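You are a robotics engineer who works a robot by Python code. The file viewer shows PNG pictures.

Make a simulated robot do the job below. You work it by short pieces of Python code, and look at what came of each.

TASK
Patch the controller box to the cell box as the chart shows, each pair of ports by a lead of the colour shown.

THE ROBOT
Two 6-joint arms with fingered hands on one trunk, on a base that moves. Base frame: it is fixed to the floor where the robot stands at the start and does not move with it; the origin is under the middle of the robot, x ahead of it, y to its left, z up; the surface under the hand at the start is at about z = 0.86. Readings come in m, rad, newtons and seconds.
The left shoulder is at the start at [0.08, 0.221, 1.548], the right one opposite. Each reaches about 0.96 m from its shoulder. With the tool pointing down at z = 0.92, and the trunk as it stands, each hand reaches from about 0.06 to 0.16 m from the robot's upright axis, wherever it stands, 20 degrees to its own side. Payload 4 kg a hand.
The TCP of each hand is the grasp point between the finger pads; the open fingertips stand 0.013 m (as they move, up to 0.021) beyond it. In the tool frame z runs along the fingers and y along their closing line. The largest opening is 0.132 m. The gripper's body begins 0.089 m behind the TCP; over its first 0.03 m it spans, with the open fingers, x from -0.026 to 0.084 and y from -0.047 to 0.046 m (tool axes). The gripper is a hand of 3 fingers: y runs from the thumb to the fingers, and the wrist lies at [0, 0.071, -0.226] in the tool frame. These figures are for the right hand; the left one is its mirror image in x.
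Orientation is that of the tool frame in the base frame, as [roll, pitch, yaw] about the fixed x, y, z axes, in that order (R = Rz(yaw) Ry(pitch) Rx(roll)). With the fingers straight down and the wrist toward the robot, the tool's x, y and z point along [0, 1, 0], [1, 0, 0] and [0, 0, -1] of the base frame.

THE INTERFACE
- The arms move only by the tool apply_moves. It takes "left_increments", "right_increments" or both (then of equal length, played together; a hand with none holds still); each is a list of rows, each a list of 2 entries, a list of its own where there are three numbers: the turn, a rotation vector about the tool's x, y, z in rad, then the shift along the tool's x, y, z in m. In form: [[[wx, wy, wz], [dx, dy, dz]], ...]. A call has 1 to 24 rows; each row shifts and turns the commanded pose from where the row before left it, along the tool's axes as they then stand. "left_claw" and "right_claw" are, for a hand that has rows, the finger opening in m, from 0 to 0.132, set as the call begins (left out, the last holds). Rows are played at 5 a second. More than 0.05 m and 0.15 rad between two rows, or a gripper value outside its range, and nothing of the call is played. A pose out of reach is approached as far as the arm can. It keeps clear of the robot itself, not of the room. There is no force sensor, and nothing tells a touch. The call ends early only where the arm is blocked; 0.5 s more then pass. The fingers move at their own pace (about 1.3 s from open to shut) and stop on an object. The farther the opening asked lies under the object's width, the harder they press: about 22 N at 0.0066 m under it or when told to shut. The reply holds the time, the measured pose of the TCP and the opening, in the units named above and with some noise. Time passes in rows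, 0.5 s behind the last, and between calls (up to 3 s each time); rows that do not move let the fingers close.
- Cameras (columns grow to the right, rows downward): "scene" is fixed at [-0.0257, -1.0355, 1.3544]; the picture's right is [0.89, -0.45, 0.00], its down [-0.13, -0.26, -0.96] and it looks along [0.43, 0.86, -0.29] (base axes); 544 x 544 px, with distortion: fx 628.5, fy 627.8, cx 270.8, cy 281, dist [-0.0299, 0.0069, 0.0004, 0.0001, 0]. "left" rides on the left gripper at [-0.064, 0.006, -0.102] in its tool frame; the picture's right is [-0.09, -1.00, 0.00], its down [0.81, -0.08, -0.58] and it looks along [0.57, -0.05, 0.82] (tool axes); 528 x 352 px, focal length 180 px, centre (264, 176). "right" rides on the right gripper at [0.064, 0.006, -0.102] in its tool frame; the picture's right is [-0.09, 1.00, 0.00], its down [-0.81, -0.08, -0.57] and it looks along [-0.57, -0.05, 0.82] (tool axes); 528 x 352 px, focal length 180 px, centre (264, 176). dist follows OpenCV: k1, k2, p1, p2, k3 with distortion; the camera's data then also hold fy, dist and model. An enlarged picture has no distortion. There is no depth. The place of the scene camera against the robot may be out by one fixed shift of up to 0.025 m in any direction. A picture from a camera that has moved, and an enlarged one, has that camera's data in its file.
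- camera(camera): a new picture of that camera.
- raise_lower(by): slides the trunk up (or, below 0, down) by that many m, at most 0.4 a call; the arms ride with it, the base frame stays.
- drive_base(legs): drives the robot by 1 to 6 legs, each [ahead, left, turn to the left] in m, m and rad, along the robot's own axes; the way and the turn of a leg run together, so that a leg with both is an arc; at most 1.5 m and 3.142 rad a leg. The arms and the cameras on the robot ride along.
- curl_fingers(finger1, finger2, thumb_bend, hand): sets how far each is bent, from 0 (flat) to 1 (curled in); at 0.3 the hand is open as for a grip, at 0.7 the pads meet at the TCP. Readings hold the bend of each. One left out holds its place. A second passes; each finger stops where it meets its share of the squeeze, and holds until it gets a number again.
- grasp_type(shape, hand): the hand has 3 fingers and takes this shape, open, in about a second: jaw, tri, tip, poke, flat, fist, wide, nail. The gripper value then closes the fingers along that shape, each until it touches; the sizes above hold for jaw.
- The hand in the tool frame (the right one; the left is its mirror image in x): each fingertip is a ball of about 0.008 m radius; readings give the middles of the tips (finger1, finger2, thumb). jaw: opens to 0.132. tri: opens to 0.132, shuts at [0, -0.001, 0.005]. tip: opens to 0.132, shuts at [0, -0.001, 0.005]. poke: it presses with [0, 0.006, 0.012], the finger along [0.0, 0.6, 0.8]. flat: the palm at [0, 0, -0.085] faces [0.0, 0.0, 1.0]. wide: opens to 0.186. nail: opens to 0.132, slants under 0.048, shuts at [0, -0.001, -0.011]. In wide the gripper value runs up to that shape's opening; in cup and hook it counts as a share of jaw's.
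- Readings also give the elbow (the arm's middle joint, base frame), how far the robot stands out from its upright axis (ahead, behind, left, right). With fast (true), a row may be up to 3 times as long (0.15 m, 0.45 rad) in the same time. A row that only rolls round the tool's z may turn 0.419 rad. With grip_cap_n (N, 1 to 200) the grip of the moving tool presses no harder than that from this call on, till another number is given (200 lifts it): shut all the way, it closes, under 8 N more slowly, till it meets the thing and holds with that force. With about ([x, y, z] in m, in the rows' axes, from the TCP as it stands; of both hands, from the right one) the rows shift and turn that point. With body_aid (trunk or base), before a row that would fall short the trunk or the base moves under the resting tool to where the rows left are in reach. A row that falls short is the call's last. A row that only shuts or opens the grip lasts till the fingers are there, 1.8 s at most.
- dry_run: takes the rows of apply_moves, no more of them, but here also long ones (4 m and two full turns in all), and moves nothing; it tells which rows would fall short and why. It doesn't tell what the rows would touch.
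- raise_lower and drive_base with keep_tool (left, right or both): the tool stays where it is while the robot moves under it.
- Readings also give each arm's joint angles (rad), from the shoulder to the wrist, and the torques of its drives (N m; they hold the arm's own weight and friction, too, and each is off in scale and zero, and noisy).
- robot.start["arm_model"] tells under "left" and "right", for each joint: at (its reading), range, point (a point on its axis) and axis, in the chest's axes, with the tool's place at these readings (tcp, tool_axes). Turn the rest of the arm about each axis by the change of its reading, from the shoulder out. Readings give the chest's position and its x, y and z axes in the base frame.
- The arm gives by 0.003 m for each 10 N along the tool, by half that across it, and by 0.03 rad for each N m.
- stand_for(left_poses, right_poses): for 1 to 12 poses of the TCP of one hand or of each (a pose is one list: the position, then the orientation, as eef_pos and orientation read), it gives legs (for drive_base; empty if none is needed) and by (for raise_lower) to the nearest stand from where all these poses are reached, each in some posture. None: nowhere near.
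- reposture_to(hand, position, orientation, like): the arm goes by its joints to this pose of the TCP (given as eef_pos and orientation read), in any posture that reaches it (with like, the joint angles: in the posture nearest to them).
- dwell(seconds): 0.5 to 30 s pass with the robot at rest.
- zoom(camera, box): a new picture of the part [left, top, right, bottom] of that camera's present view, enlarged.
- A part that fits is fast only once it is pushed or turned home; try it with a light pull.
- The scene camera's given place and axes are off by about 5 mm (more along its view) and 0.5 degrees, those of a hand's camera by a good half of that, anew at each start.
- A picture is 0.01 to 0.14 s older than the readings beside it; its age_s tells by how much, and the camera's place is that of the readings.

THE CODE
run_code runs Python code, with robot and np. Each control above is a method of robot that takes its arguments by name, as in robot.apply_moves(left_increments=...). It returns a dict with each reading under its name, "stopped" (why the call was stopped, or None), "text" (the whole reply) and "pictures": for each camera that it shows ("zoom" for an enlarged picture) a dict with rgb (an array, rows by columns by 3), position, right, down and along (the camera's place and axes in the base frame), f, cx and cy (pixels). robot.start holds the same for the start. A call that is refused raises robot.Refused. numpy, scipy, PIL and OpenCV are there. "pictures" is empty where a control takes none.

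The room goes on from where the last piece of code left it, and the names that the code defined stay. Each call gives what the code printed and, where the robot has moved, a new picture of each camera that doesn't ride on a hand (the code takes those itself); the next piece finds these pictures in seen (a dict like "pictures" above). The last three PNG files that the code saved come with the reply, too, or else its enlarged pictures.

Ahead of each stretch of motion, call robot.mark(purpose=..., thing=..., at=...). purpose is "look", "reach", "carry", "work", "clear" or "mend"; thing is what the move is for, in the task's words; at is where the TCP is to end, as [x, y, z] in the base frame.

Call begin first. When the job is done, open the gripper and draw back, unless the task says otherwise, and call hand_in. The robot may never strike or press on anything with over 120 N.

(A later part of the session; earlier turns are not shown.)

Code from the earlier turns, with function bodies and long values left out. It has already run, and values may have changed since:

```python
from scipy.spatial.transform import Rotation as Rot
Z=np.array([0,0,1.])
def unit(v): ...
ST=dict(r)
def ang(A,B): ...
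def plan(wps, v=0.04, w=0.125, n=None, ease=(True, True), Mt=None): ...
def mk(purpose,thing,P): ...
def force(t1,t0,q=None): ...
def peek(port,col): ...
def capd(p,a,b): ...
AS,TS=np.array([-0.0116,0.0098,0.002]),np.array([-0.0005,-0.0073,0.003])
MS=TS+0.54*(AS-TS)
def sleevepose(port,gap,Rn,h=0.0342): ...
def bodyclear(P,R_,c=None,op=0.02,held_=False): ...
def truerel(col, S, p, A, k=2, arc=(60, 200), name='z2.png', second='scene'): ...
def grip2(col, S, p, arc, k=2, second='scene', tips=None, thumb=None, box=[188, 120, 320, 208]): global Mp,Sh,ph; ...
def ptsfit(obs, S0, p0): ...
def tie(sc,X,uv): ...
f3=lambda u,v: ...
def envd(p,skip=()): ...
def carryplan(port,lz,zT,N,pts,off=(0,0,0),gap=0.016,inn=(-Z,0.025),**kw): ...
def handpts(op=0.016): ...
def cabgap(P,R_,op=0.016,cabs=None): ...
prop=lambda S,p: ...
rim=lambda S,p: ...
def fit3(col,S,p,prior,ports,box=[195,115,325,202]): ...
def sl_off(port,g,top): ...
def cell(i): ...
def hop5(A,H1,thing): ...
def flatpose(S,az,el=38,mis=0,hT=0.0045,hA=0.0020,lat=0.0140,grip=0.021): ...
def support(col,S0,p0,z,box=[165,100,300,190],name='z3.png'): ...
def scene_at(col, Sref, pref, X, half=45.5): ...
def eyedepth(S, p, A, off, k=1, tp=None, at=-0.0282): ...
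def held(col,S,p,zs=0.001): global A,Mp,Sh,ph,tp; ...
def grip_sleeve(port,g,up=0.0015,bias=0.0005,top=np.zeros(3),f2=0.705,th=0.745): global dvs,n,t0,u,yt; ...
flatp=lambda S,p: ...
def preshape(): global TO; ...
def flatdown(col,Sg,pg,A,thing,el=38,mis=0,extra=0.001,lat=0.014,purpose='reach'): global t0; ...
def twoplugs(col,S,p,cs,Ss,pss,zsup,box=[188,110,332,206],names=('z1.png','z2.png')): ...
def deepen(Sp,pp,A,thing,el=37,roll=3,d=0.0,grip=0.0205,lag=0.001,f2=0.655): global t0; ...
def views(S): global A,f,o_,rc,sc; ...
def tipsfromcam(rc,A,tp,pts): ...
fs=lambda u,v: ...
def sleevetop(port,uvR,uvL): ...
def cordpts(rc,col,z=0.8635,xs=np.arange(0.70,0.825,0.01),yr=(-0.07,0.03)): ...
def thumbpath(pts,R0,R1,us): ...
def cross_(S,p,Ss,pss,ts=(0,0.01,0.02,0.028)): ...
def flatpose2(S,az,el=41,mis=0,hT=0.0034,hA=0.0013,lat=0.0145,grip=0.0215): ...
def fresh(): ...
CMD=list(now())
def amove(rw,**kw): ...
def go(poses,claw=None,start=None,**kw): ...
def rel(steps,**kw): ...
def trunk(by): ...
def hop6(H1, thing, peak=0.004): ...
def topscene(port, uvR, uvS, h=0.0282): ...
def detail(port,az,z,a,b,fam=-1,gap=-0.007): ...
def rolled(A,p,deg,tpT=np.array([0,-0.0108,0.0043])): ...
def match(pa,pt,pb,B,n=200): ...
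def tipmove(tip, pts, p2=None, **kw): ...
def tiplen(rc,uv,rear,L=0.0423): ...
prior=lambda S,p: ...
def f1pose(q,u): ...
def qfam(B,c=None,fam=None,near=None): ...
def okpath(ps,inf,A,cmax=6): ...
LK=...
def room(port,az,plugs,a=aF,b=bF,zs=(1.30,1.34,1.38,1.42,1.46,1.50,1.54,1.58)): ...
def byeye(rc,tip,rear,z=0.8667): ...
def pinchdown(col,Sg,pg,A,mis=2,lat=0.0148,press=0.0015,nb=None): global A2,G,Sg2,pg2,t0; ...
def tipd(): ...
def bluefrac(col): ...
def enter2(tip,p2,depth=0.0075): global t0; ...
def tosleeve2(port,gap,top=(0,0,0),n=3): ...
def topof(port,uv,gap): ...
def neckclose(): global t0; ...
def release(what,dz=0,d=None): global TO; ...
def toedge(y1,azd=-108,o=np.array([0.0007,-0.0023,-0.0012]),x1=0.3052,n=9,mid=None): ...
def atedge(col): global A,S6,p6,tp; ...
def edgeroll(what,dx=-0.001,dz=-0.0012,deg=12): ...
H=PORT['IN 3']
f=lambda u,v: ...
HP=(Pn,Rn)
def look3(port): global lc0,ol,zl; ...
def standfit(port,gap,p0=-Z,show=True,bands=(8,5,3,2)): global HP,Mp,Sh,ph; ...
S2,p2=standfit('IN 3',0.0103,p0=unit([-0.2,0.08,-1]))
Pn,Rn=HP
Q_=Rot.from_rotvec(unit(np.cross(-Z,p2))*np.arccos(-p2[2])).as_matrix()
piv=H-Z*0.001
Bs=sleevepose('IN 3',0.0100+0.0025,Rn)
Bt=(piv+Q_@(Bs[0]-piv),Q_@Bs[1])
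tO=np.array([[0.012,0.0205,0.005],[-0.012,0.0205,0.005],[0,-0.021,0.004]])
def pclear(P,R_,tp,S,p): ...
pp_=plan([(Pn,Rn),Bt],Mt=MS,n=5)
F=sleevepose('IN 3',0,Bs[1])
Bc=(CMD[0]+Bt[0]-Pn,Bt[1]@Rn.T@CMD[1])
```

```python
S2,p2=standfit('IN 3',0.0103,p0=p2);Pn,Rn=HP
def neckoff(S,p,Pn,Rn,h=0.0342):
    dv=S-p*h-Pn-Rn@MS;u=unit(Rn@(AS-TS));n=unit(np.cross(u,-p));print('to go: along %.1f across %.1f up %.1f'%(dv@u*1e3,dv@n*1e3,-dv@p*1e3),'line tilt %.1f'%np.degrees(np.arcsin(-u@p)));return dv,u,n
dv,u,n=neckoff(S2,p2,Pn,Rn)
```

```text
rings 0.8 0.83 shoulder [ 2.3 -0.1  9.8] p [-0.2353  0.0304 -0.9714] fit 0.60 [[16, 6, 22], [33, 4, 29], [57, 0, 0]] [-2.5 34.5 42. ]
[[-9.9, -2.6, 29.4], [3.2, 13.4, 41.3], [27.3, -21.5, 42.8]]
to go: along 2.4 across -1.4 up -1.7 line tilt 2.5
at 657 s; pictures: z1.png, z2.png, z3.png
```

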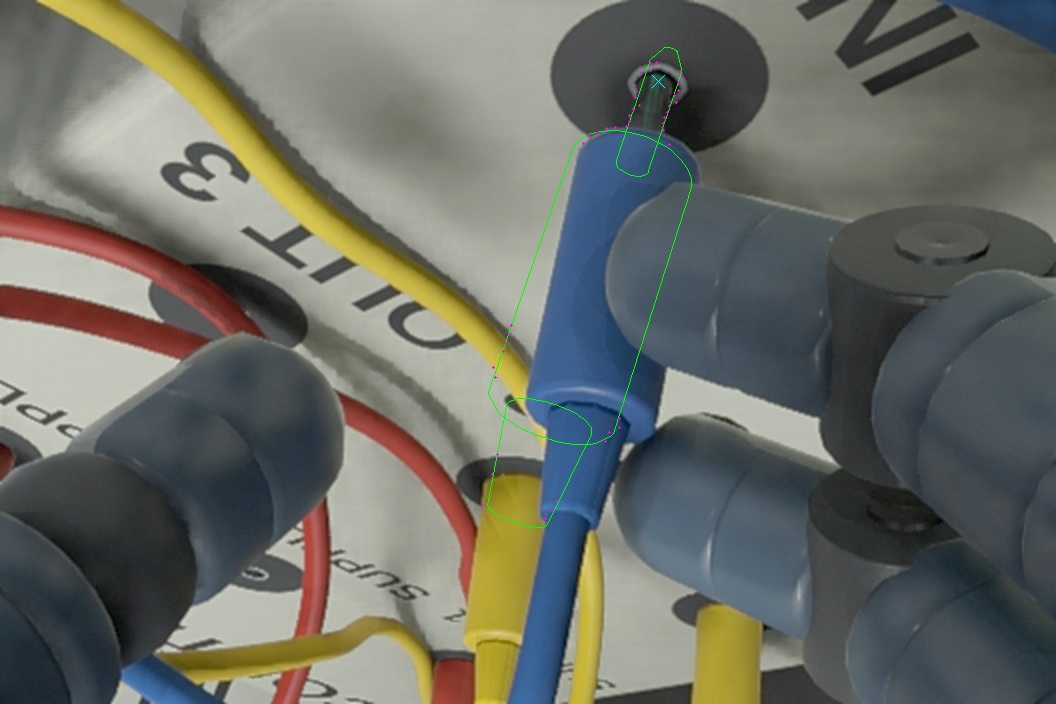

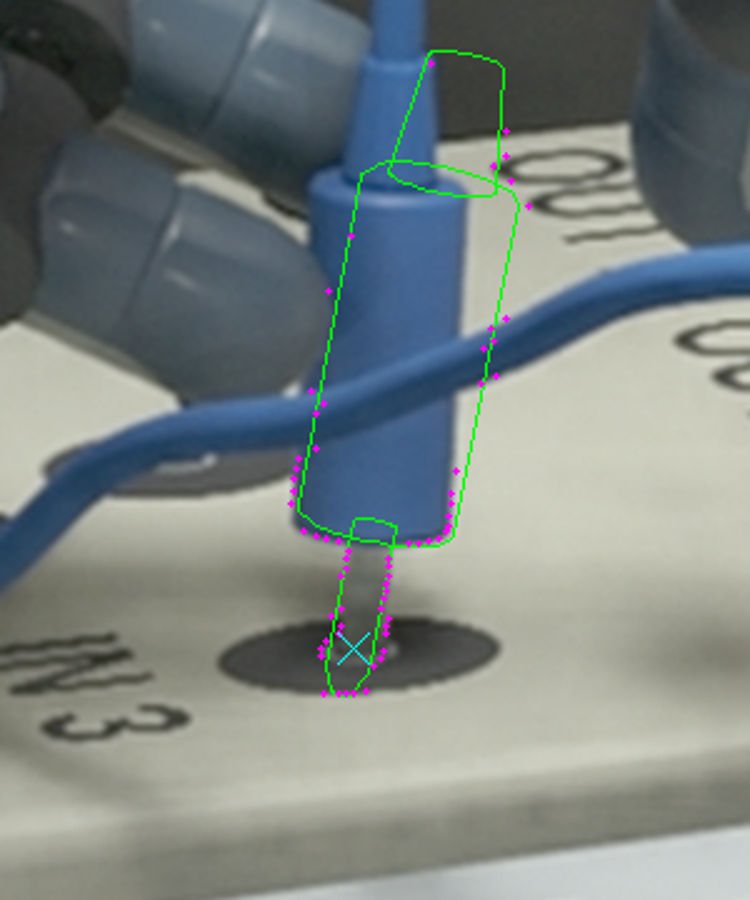

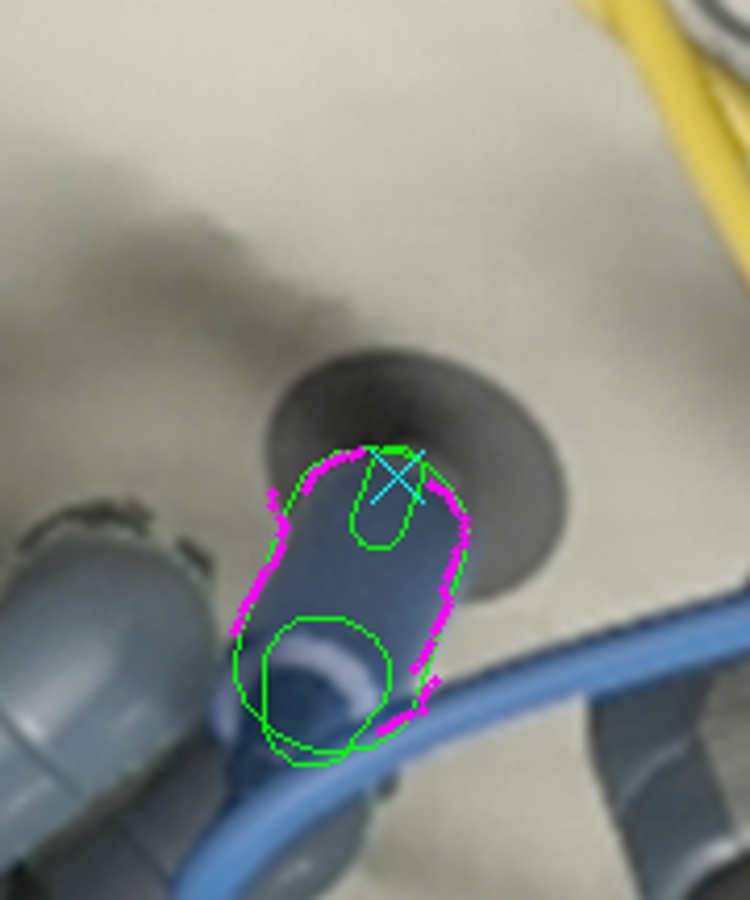

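```python
S2,p2=standfit('IN 3',0.0103,p0=unit([-0.13,-0.06,-1]),bands=(14,10,6,3,2));Pn,Rn=HP;dv,u,n=neckoff(S2,p2,Pn,Rn);print(pclear(Pn,Rn,ST['right_fingertips'],S2,p2))
```

```text
rings 0.8 0.83 shoulder [ 1.4 -0.1 10. ] p [-0.1074 -0.0006 -0.9942] fit 0.28 [[49, 8, 19], [50, 8, 32], [45, 0, 11]] [-6.3 33.4 36. ]
[[-9.9, -2.6, 29.4], [3.2, 13.4, 41.3], [27.3, -21.5, 42.8]]
to go: along 5.4 across -6.2 up -1.0 line tilt 7.0
([-0.4, 0.9, 18.5], np.float64(21.4))
at 657 s; pictures: z1.png, z2.png, z3.png
```

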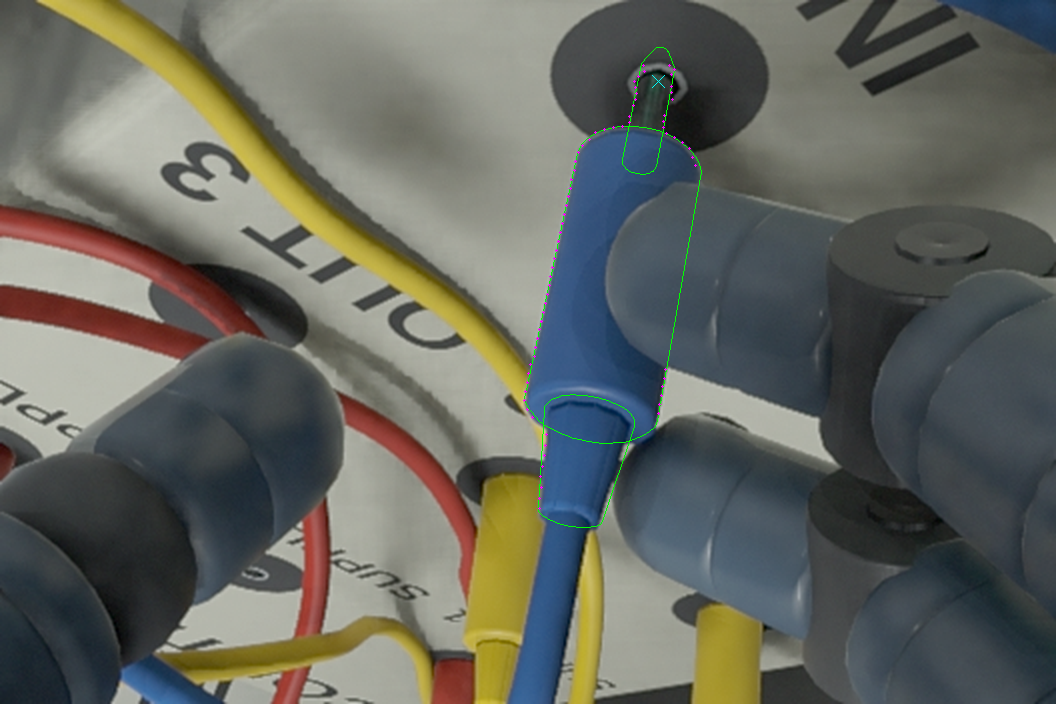

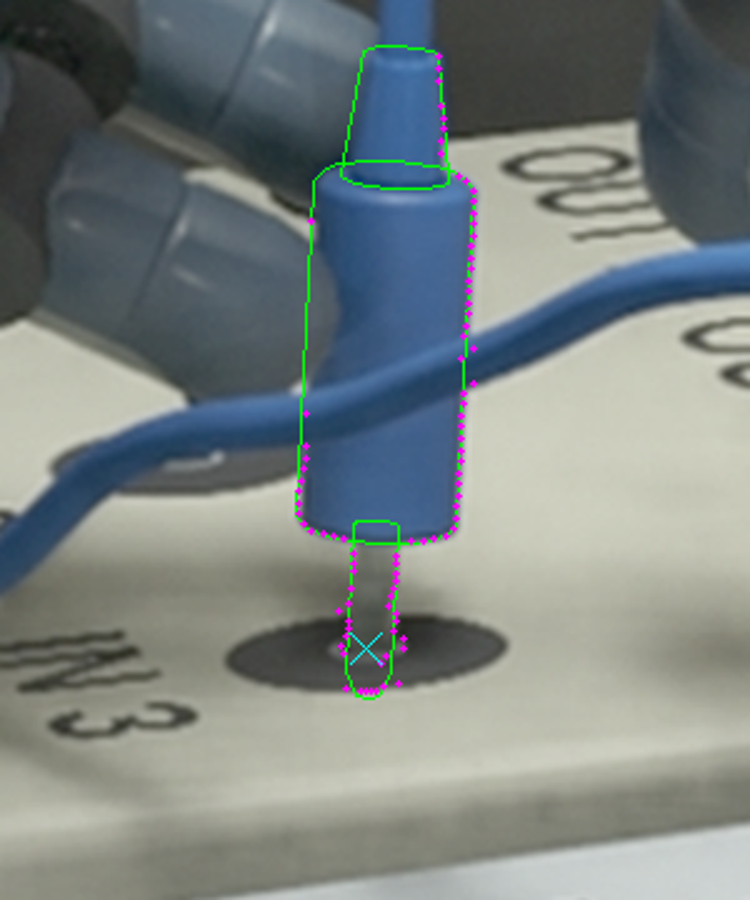

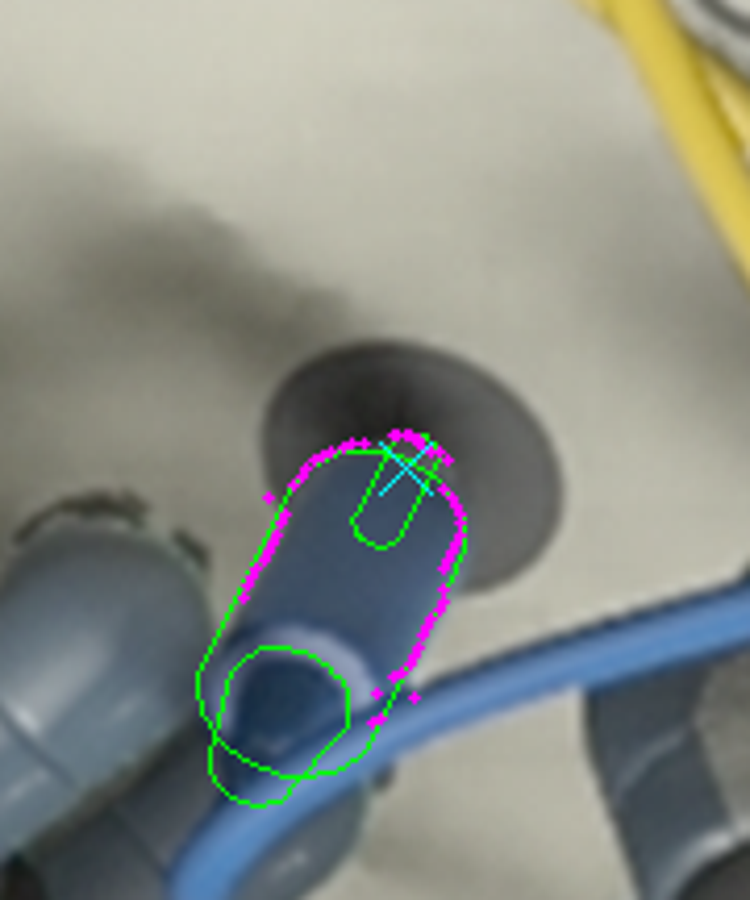

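```python
Bs=sleevepose('IN 3',0.0100+0.0015,Q_.T@Rn);print(np.degrees(ang(Bs[1],Rn)),(Bs[0]+Bs[1]@MS-Pn-Rn@MS)*1e3)
tC=np.array([[0.012,0.0115,0.005],[-0.012,0.0115,0.005],[0,-0.0125,0.004]])
print(pclear(*Bs,tC,H+Z*0.01,-Z),pclear(Pn,Rn,tC,H+[0.0025,-0.0003,0.0098],unit([-0.245,0.047,-0.9685])),pclear(Pn,Rn,tC,H+[0.003,-0.0006,0.0098],unit([-0.29,0.07,-0.95])))
for c_ in(0.007,0.012):
  tC=np.array([[0.012,0.008+c_/2,0.005],[-0.012,0.008+c_/2,0.005],[0,-0.009-c_/2,0.004]])
  for nm,(P_,R_) in(('now',(Pn,Rn)),('end',Bs)):
    best=[]
    for tx in np.arange(-0.3,0.4,0.01):
        for ty in np.arange(-0.3,0.3,0.01):
            p=unit([-tx,-ty,-1]);S=H-Z*0.001-p*0.011
            if min(pclear(P_,R_,tC,S,p)[0])>=0: best.append((tx,ty))
    b=np.array(best);i=np.argmin(b[:,0]+0.3*np.abs(b[:,1]));print(c_,nm,b[i],np.degrees(np.arctan(np.linalg.norm(b[i]))))
```

```text
14.428021340836953 [-12.8872   2.8968   1.5949]
([-0.2, -0.9, 3.9], np.float64(21.9)) ([-1.1, -2.1, 5.6], np.float64(23.4)) ([-0.3, -0.7, 3.4], np.float64(23.4))
0.007 now [-0.3   0.11] 17.720287776093922
0.007 end [ 0.02 -0.02] 1.620137424565457
0.012 now [-0.3   0.19] 19.55023633640498
0.012 end [-0.02  0.  ] 1.1457628381750886
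at 657 s; pictures: none, as the robot has not moved
```

```python
Bc=(CMD[0]+Bs[0]-Pn,Bs[1]@Rn.T@CMD[1]);pp_=plan([tuple(CMD),Bc],Mt=MS,n=5,ease=(False,False));mk('mend','blue plug in IN 3 (regrip at its neck)',Bc[0])
go(pp_[:3]);go(pp_[3:],claw=0.009);print(ST['right_fingertips'])
```

```text
t 659.1 err [ 0.7 -1.  -2.2] to CMD [ 0.7 -1.  -2.2] [ 0.004 -0.002 -0.004] cz 1.5403
t 660.1 err [ 1.7 -1.6 -0.9] to CMD [ 1.7 -1.6 -0.9] [-0.001 -0.002  0.004] cz 1.5404
[[0.0115, 0.0124, 0.0049], [-0.0123, 0.0112, 0.0054], [-0.0001, -0.0119, 0.0043]]
at 660 s; pictures: scene
```

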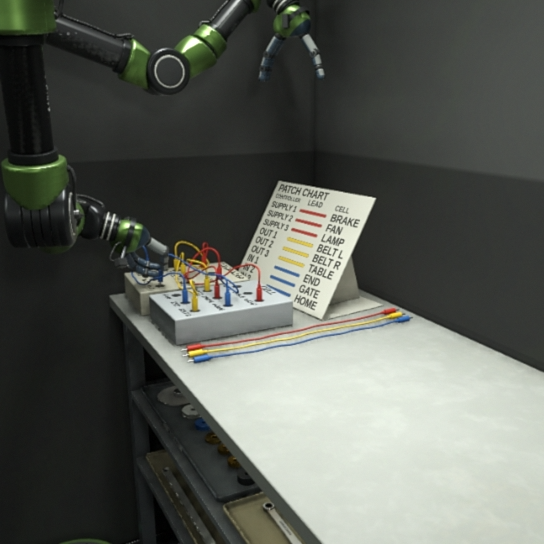

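```python
S2,p2=standfit('IN 3',0.0100,p0=-Z,bands=(14,10,6,3,2));Pn,Rn=HP;dv,u,n=neckoff(S2,p2,Pn,Rn);print(pclear(Pn,Rn,ST['right_fingertips'],S2,p2))
```

```text
rings 0.57 0.83 shoulder [ 1.4  0.2 10.3] p [-0.119  -0.0141 -0.9928] fit 0.28 [[35, 11, 28], [46, 0, 35], [49, 0, 11]] [ 2.9 34.7 48.9]
[[-11.8, -7.0, 30.4], [-1.6, 9.9, 43.7], [8.7, -14.0, 46.3]]
to go: along -0.4 across 5.3 up -1.2 line tilt -0.4
([3.2, -0.5, 3.0], np.float64(22.4))
at 660 s; pictures: z1.png, z2.png, z3.png
```

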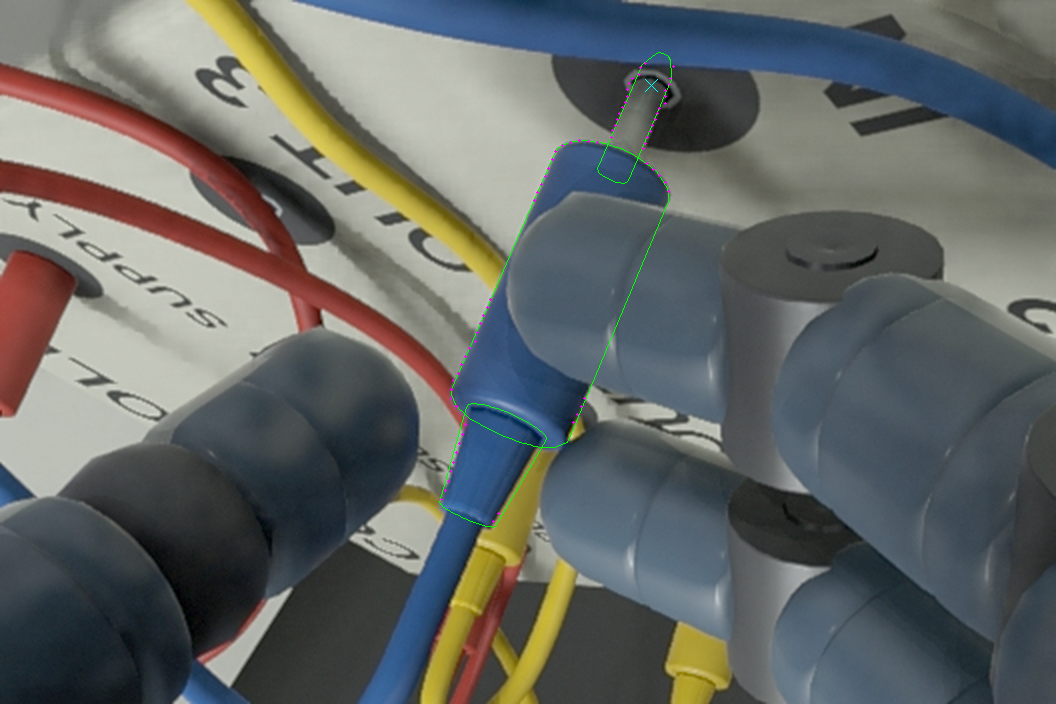

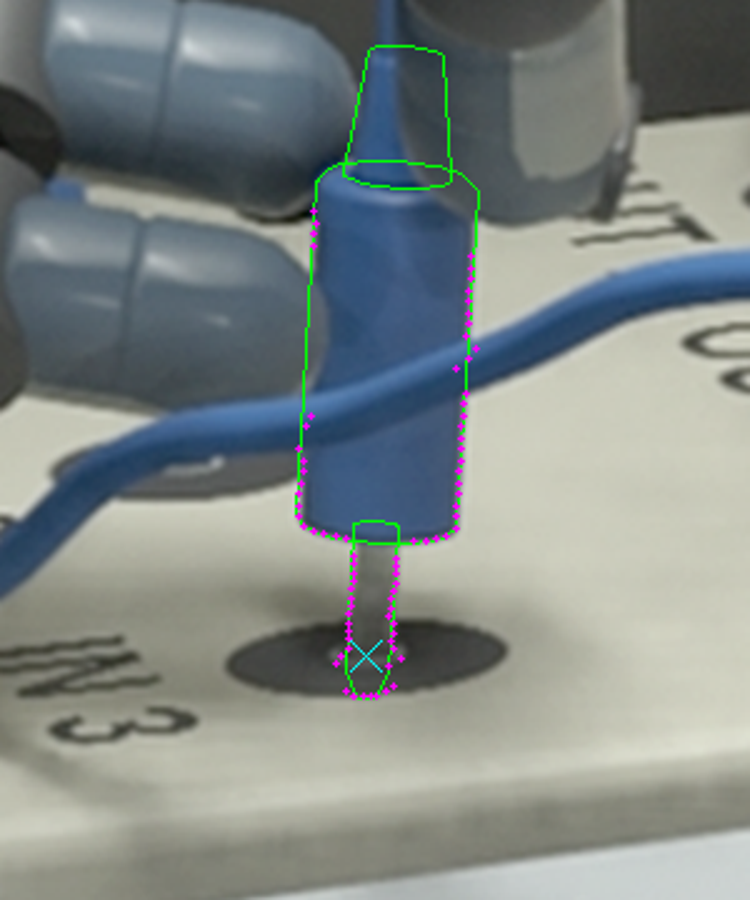

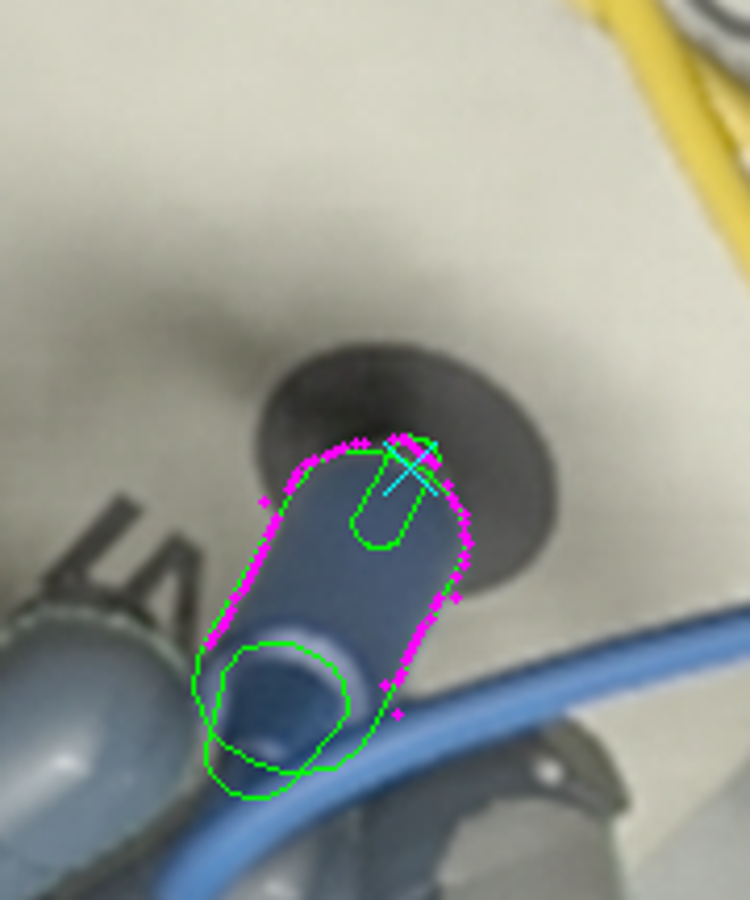

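```python
d=n*0.0056+u*(-0.0008)-Z*0.0;print(d*1e3);rel([d*0.45,d*0.55],right_claw=0.018)
S2,p2=standfit('IN 3',0.0100,p0=p2);Pn,Rn=HP;dv,u,n=neckoff(S2,p2,Pn,Rn);print(pclear(Pn,Rn,ST['right_fingertips'],S2,p2))
```

```text
[ 5.4274  1.4497 -0.6651]
t 661.2 None moved [4.8118 0.7514 0.1421] asked [ 5.4274  1.4497 -0.6651] to CMD [ 1.7 -2.5 -1.6] [[0.0124, 0.0174, 0.0051], [-0.0117, 0.0163, 0.0055], [-0.0004, -0.0178, 0.0037]] [0.64, 0.64, 0.65]
rings 0.73 0.83 shoulder [ 1.8  0.7 10.6] p [-0.143  -0.0648 -0.9876] fit 0.29 [[46, 17, 31], [50, 9, 36], [49, 0, 8]] [ 0.8 34.7 51.2]
[[-10.8, -3.6, 27.5], [-0.6, 13.5, 41.0], [17.1, -16.8, 48.8]]
to go: along 2.1 across 2.7 up -1.0 line tilt 1.6
([1.8, -0.1, 10.2], np.float64(19.5))
at 661 s; pictures: scene, z1.png, z2.png, z3.png
```

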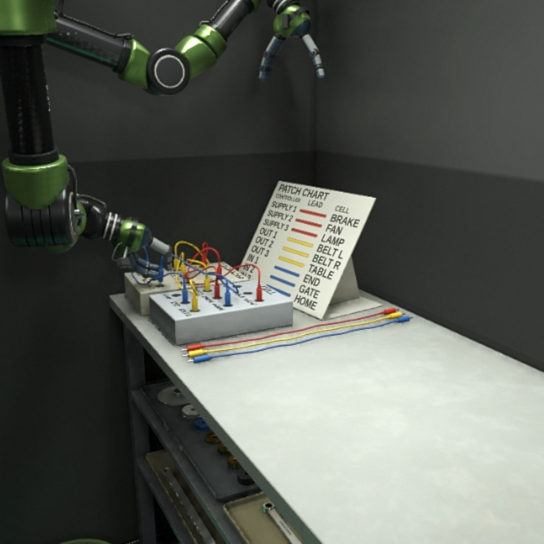

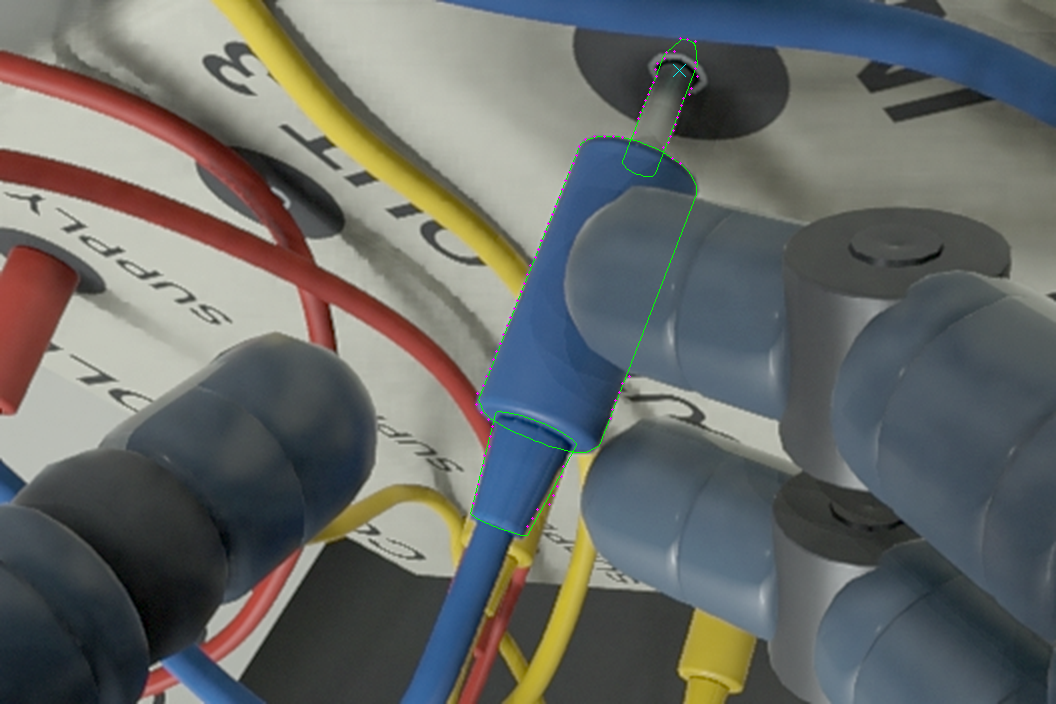

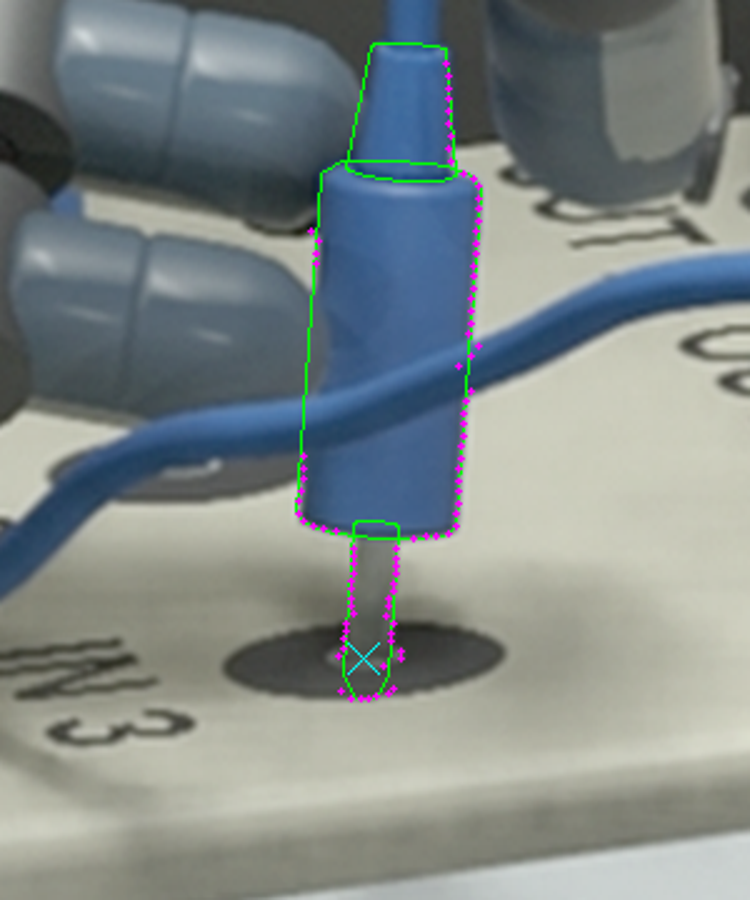

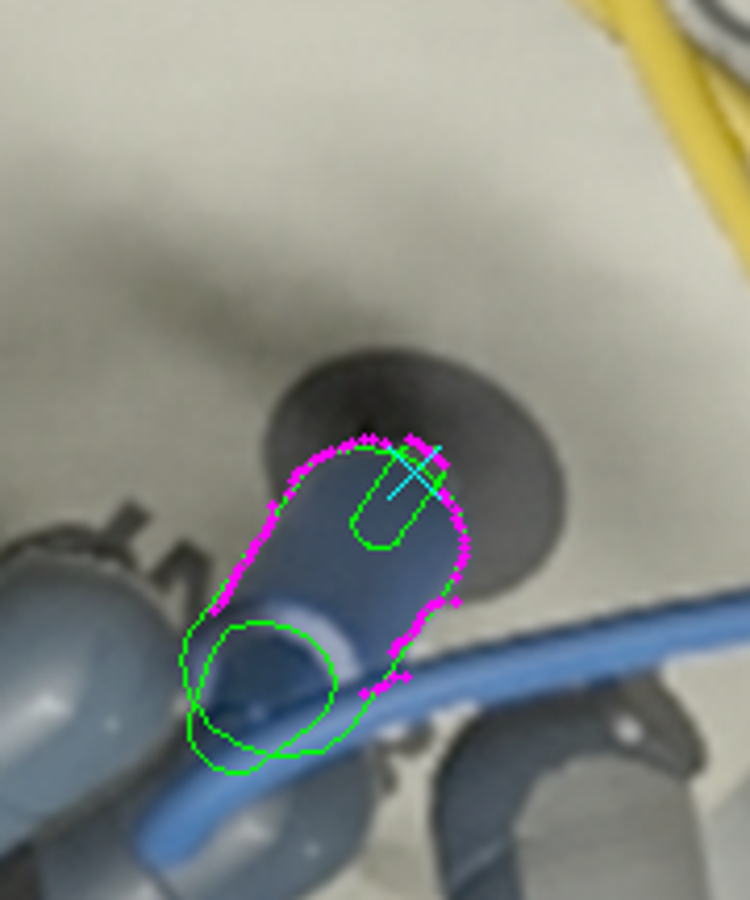

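```python
neckclose()
S2,p2=standfit('IN 3',0.0100,p0=unit([-0.17,0,-1]),bands=(14,10,6,3,2));Pn,Rn=HP;dv,u,n=neckoff(S2,p2,Pn,Rn);print(pclear(Pn,Rn,ST['right_fingertips'],S2,p2))
```

```text
[[0.0123, 0.022, 0.005], [-0.0126, 0.0055, 0.0053], [0.0001, -0.0029, 0.0]] 16.1
rings 0.75 0.83 shoulder [0.3 0.4 9.6] p [-0.0225 -0.0466 -0.9987] fit 0.22 [[48, 0, 24], [52, 0, 28], [36, 0, 13]] [-5.1 36.1 44.3]
[[-13.8, -0.7, 25.9], [7.0, 7.3, 45.7], [4.5, -8.7, 45.7]]
to go: along 3.6 across -3.0 up -2.0 line tilt 3.4
([0.6, -4.2, -0.7], np.float64(17.9))
at 662 s; pictures: scene, z1.png, z2.png, z3.png
```

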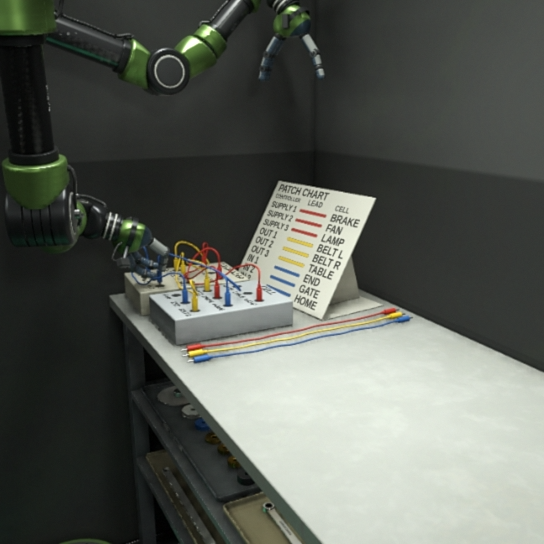

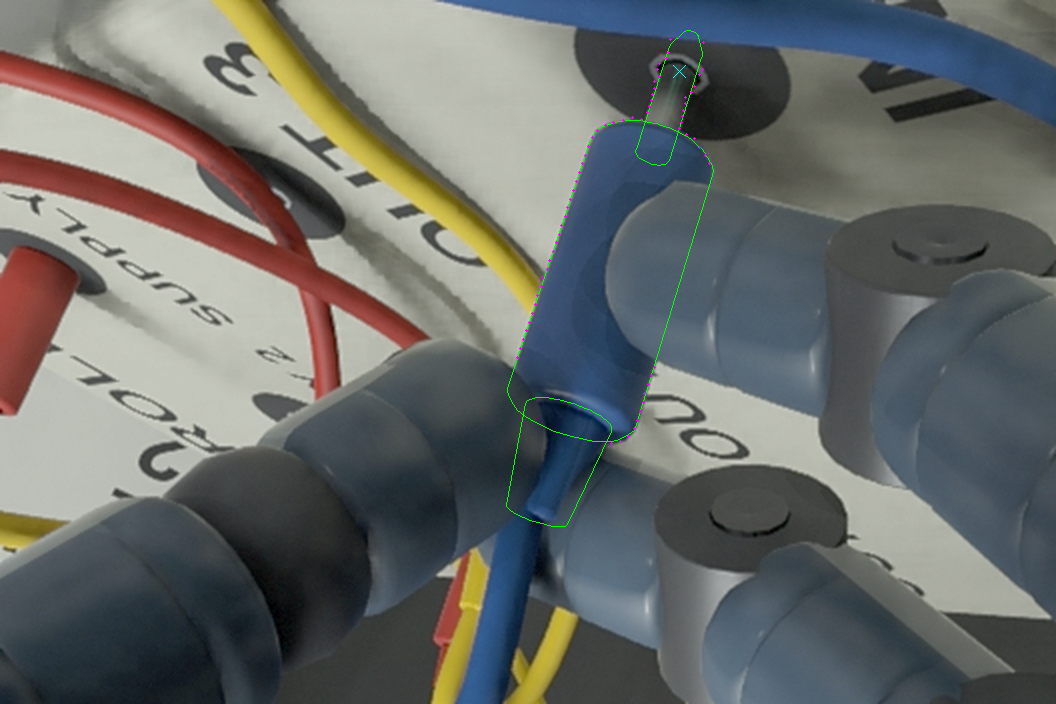

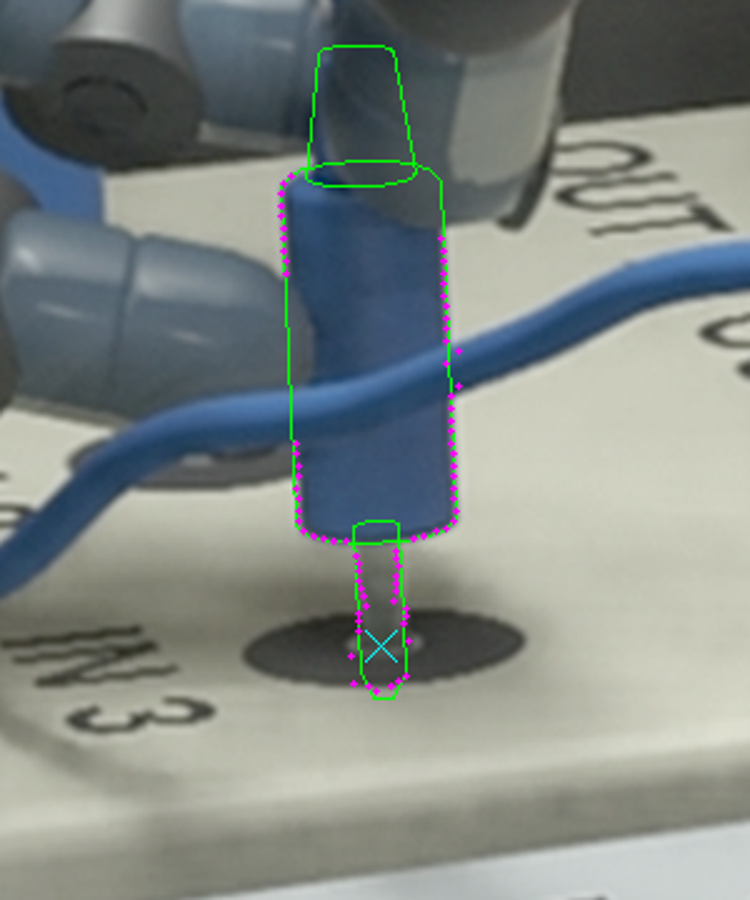

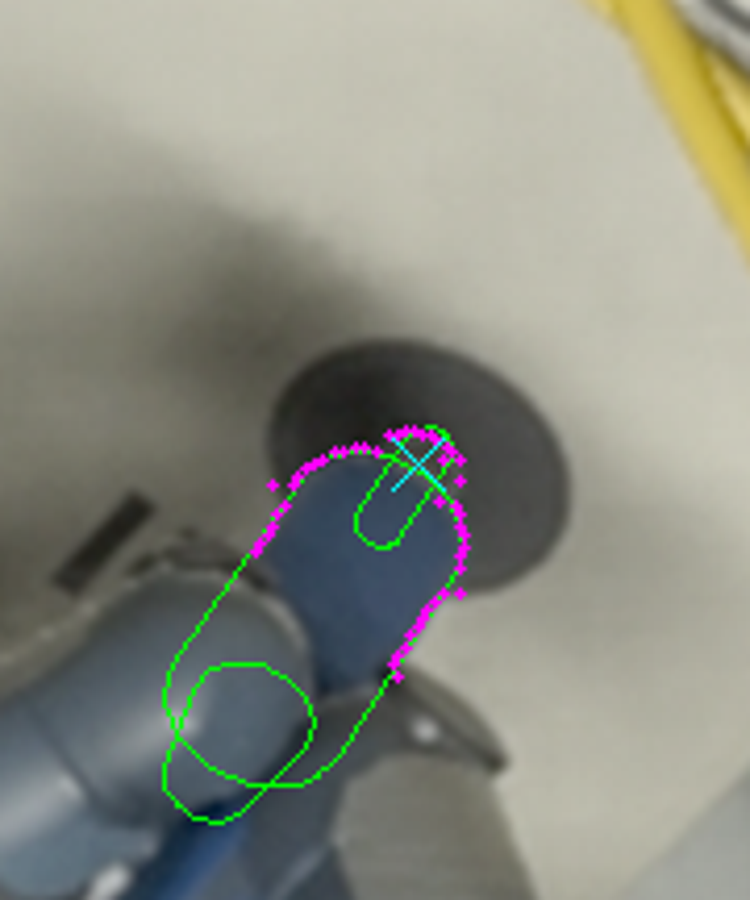

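```python
mk('work','plug into IN 3',CMD[0]-Z*0.018);t0=ST['right_joint torques']
rel([[-0.0005,-0.0007,-0.002],[-0.0005,-0.0006,-0.004],[0,0,-0.004]]);print(force(ST['right_joint torques'],t0))
```

```text
t 663.7 None moved [-1.629  -0.8618 -6.0748] asked [ -1.   -1.3 -10. ] to CMD [ 1.1 -2.2  2.2] [[0.0123, 0.022, 0.005], [-0.0114, 0.0077, 0.0042], [-0.0004, -0.0042, 0.003]] [0.62, 0.7, 0.7]
[-1.3237 -0.3175 -8.0216]
at 664 s; pictures: scene, 2813_zoom.png, 2815_zoom.png, 2816_zoom.png
```

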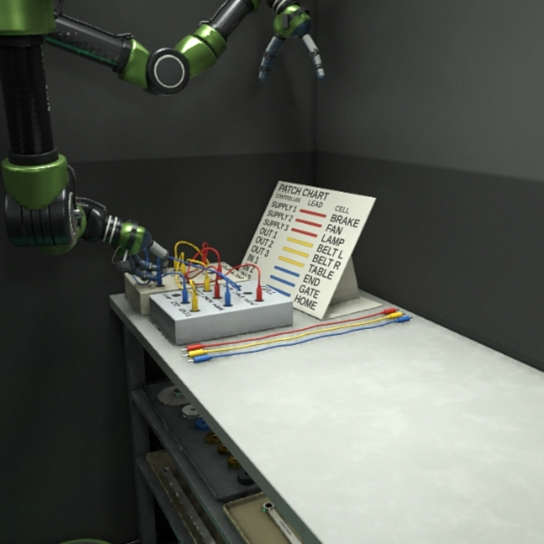

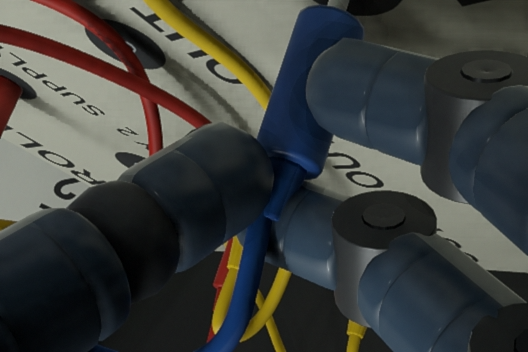

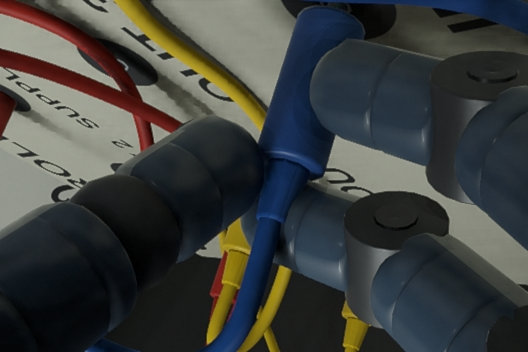

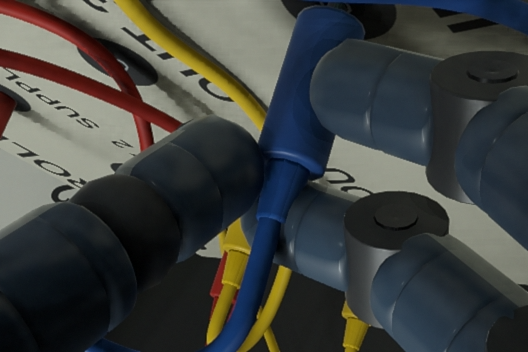

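```python
g=peek('IN 3','blue')
```

```text
gap by scene [4.4, 4.5, 4.6] ring 0.89
at 664 s; pictures: z1.png, z2.png
```

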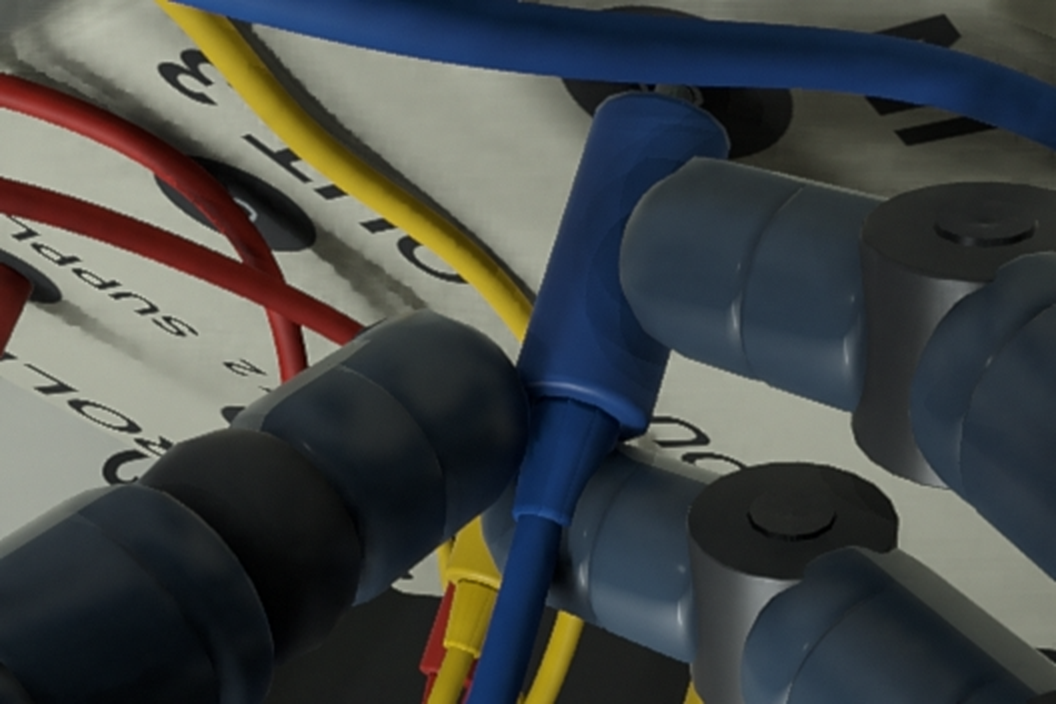

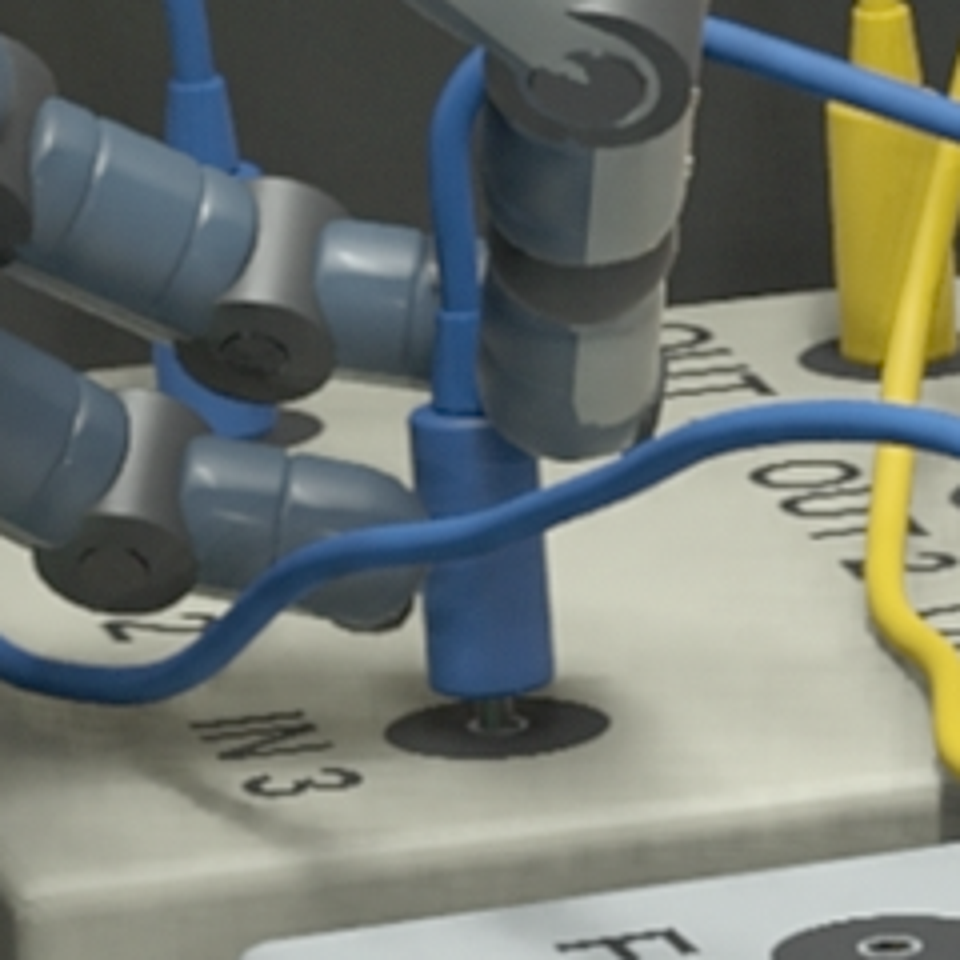

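```python
S2,p2=standfit('IN 3',0.0045,p0=unit([0.04,-0.03,-1]),bands=(10,6,3,2));Pn,Rn=HP;dv,u,n=neckoff(S2,p2,Pn,Rn)
```

```text
rings 0.56 0.76 shoulder [-0.5  0.9  3.7] p [ 0.0023 -0.0598 -0.9982] fit 0.32 [[46, 0, 4], [55, 0, 21], [37, 0, 9]] [-4.1 35.5 43.7]
[[-15.4, -0.6, 20.5], [2.7, 7.5, 39.8], [5.8, -8.4, 38.9]]
to go: along 4.5 across -2.6 up -2.5 line tilt 4.9
at 664 s; pictures: z1.png, z2.png, z3.png
```

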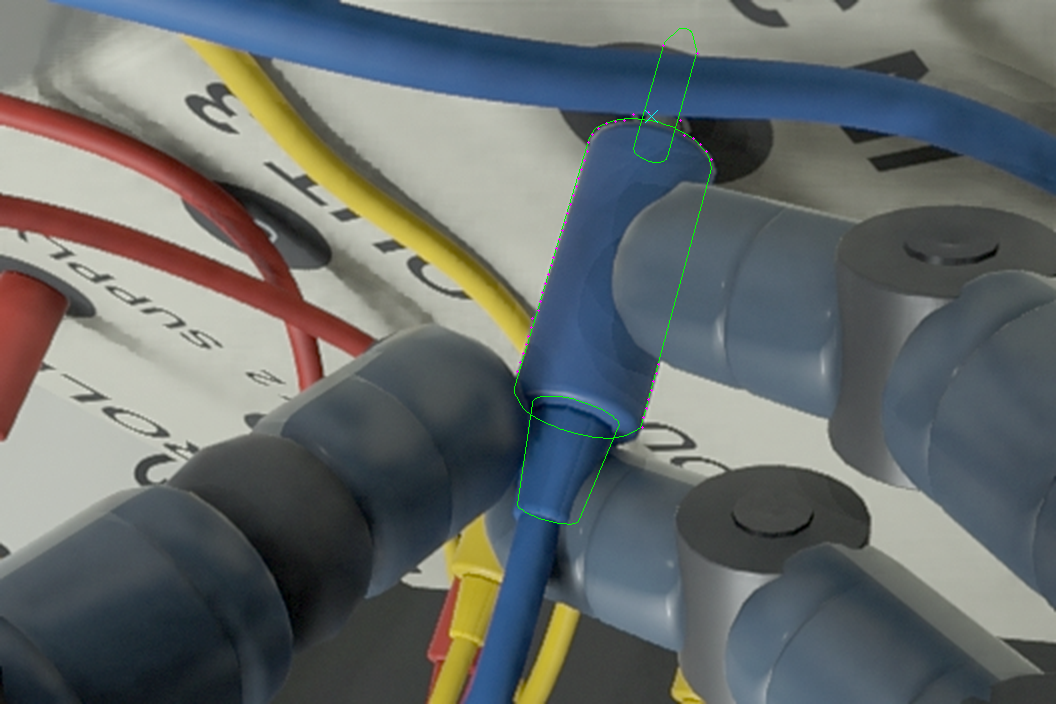

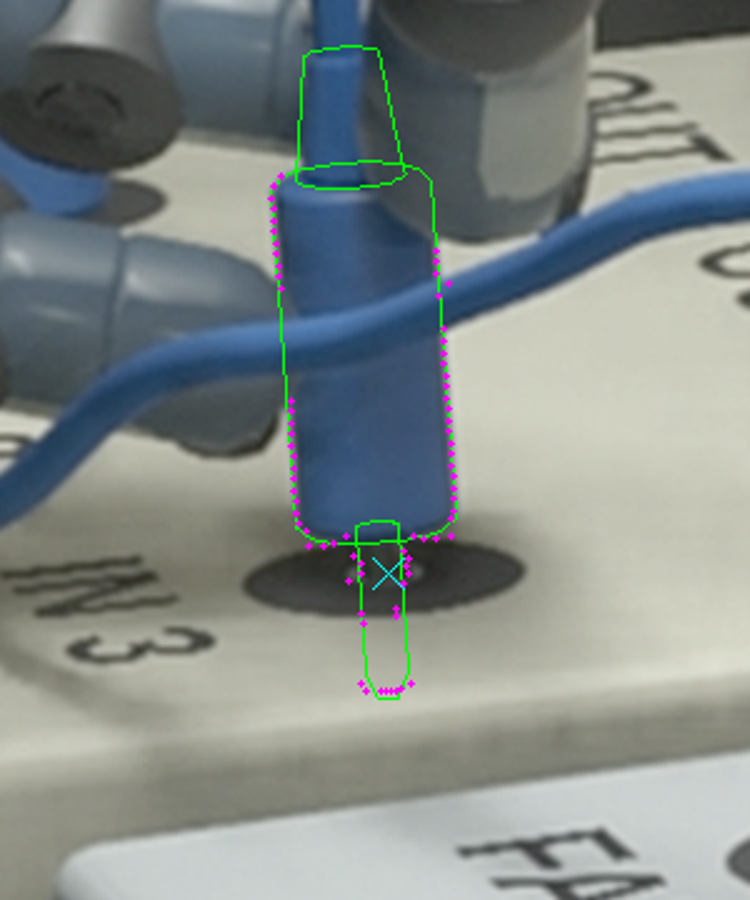

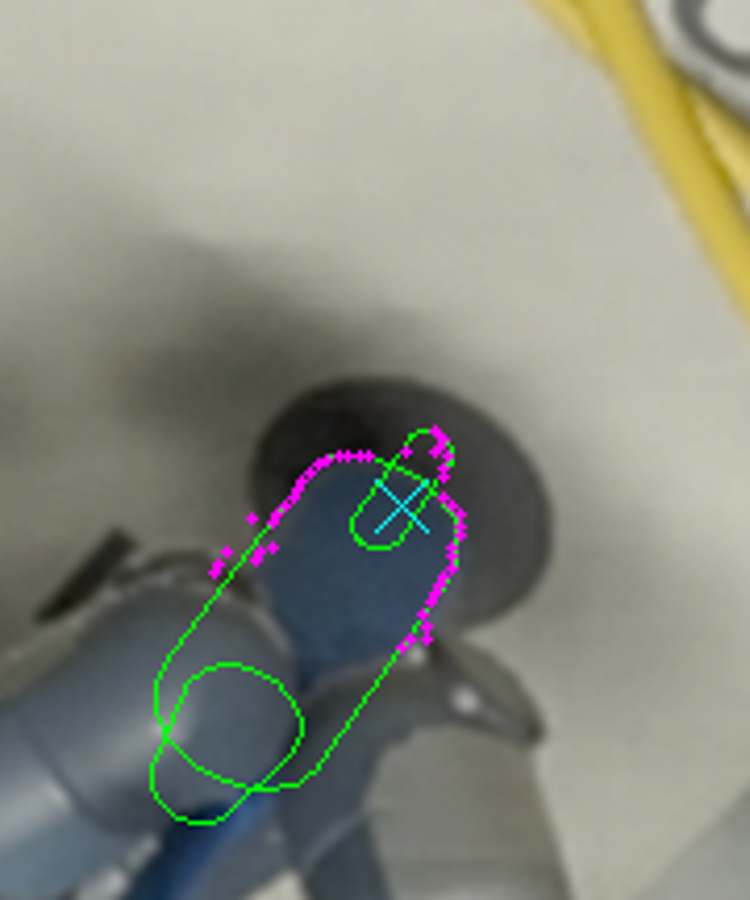

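```python
rel([[0.0003,-0.0009,-0.0025],[0.0002,-0.0006,-0.0035],[0,0,-0.003]]);print(force(ST['right_joint torques'],t0))
```

```text
t 665.0 None moved [ 1.1067  3.0366 -5.771 ] asked [ 0.5 -1.5 -9. ] to CMD [1.7 2.4 5.4] [[0.0117, 0.0204, 0.0042], [-0.012, 0.0047, 0.0043], [-0.0001, -0.0048, 0.0021]] [0.63, 0.72, 0.74]
[  0.2374  -1.3146 -14.6076]
at 665 s; pictures: scene, 2829_zoom.png, 2831_zoom.png, 2832_zoom.png
```

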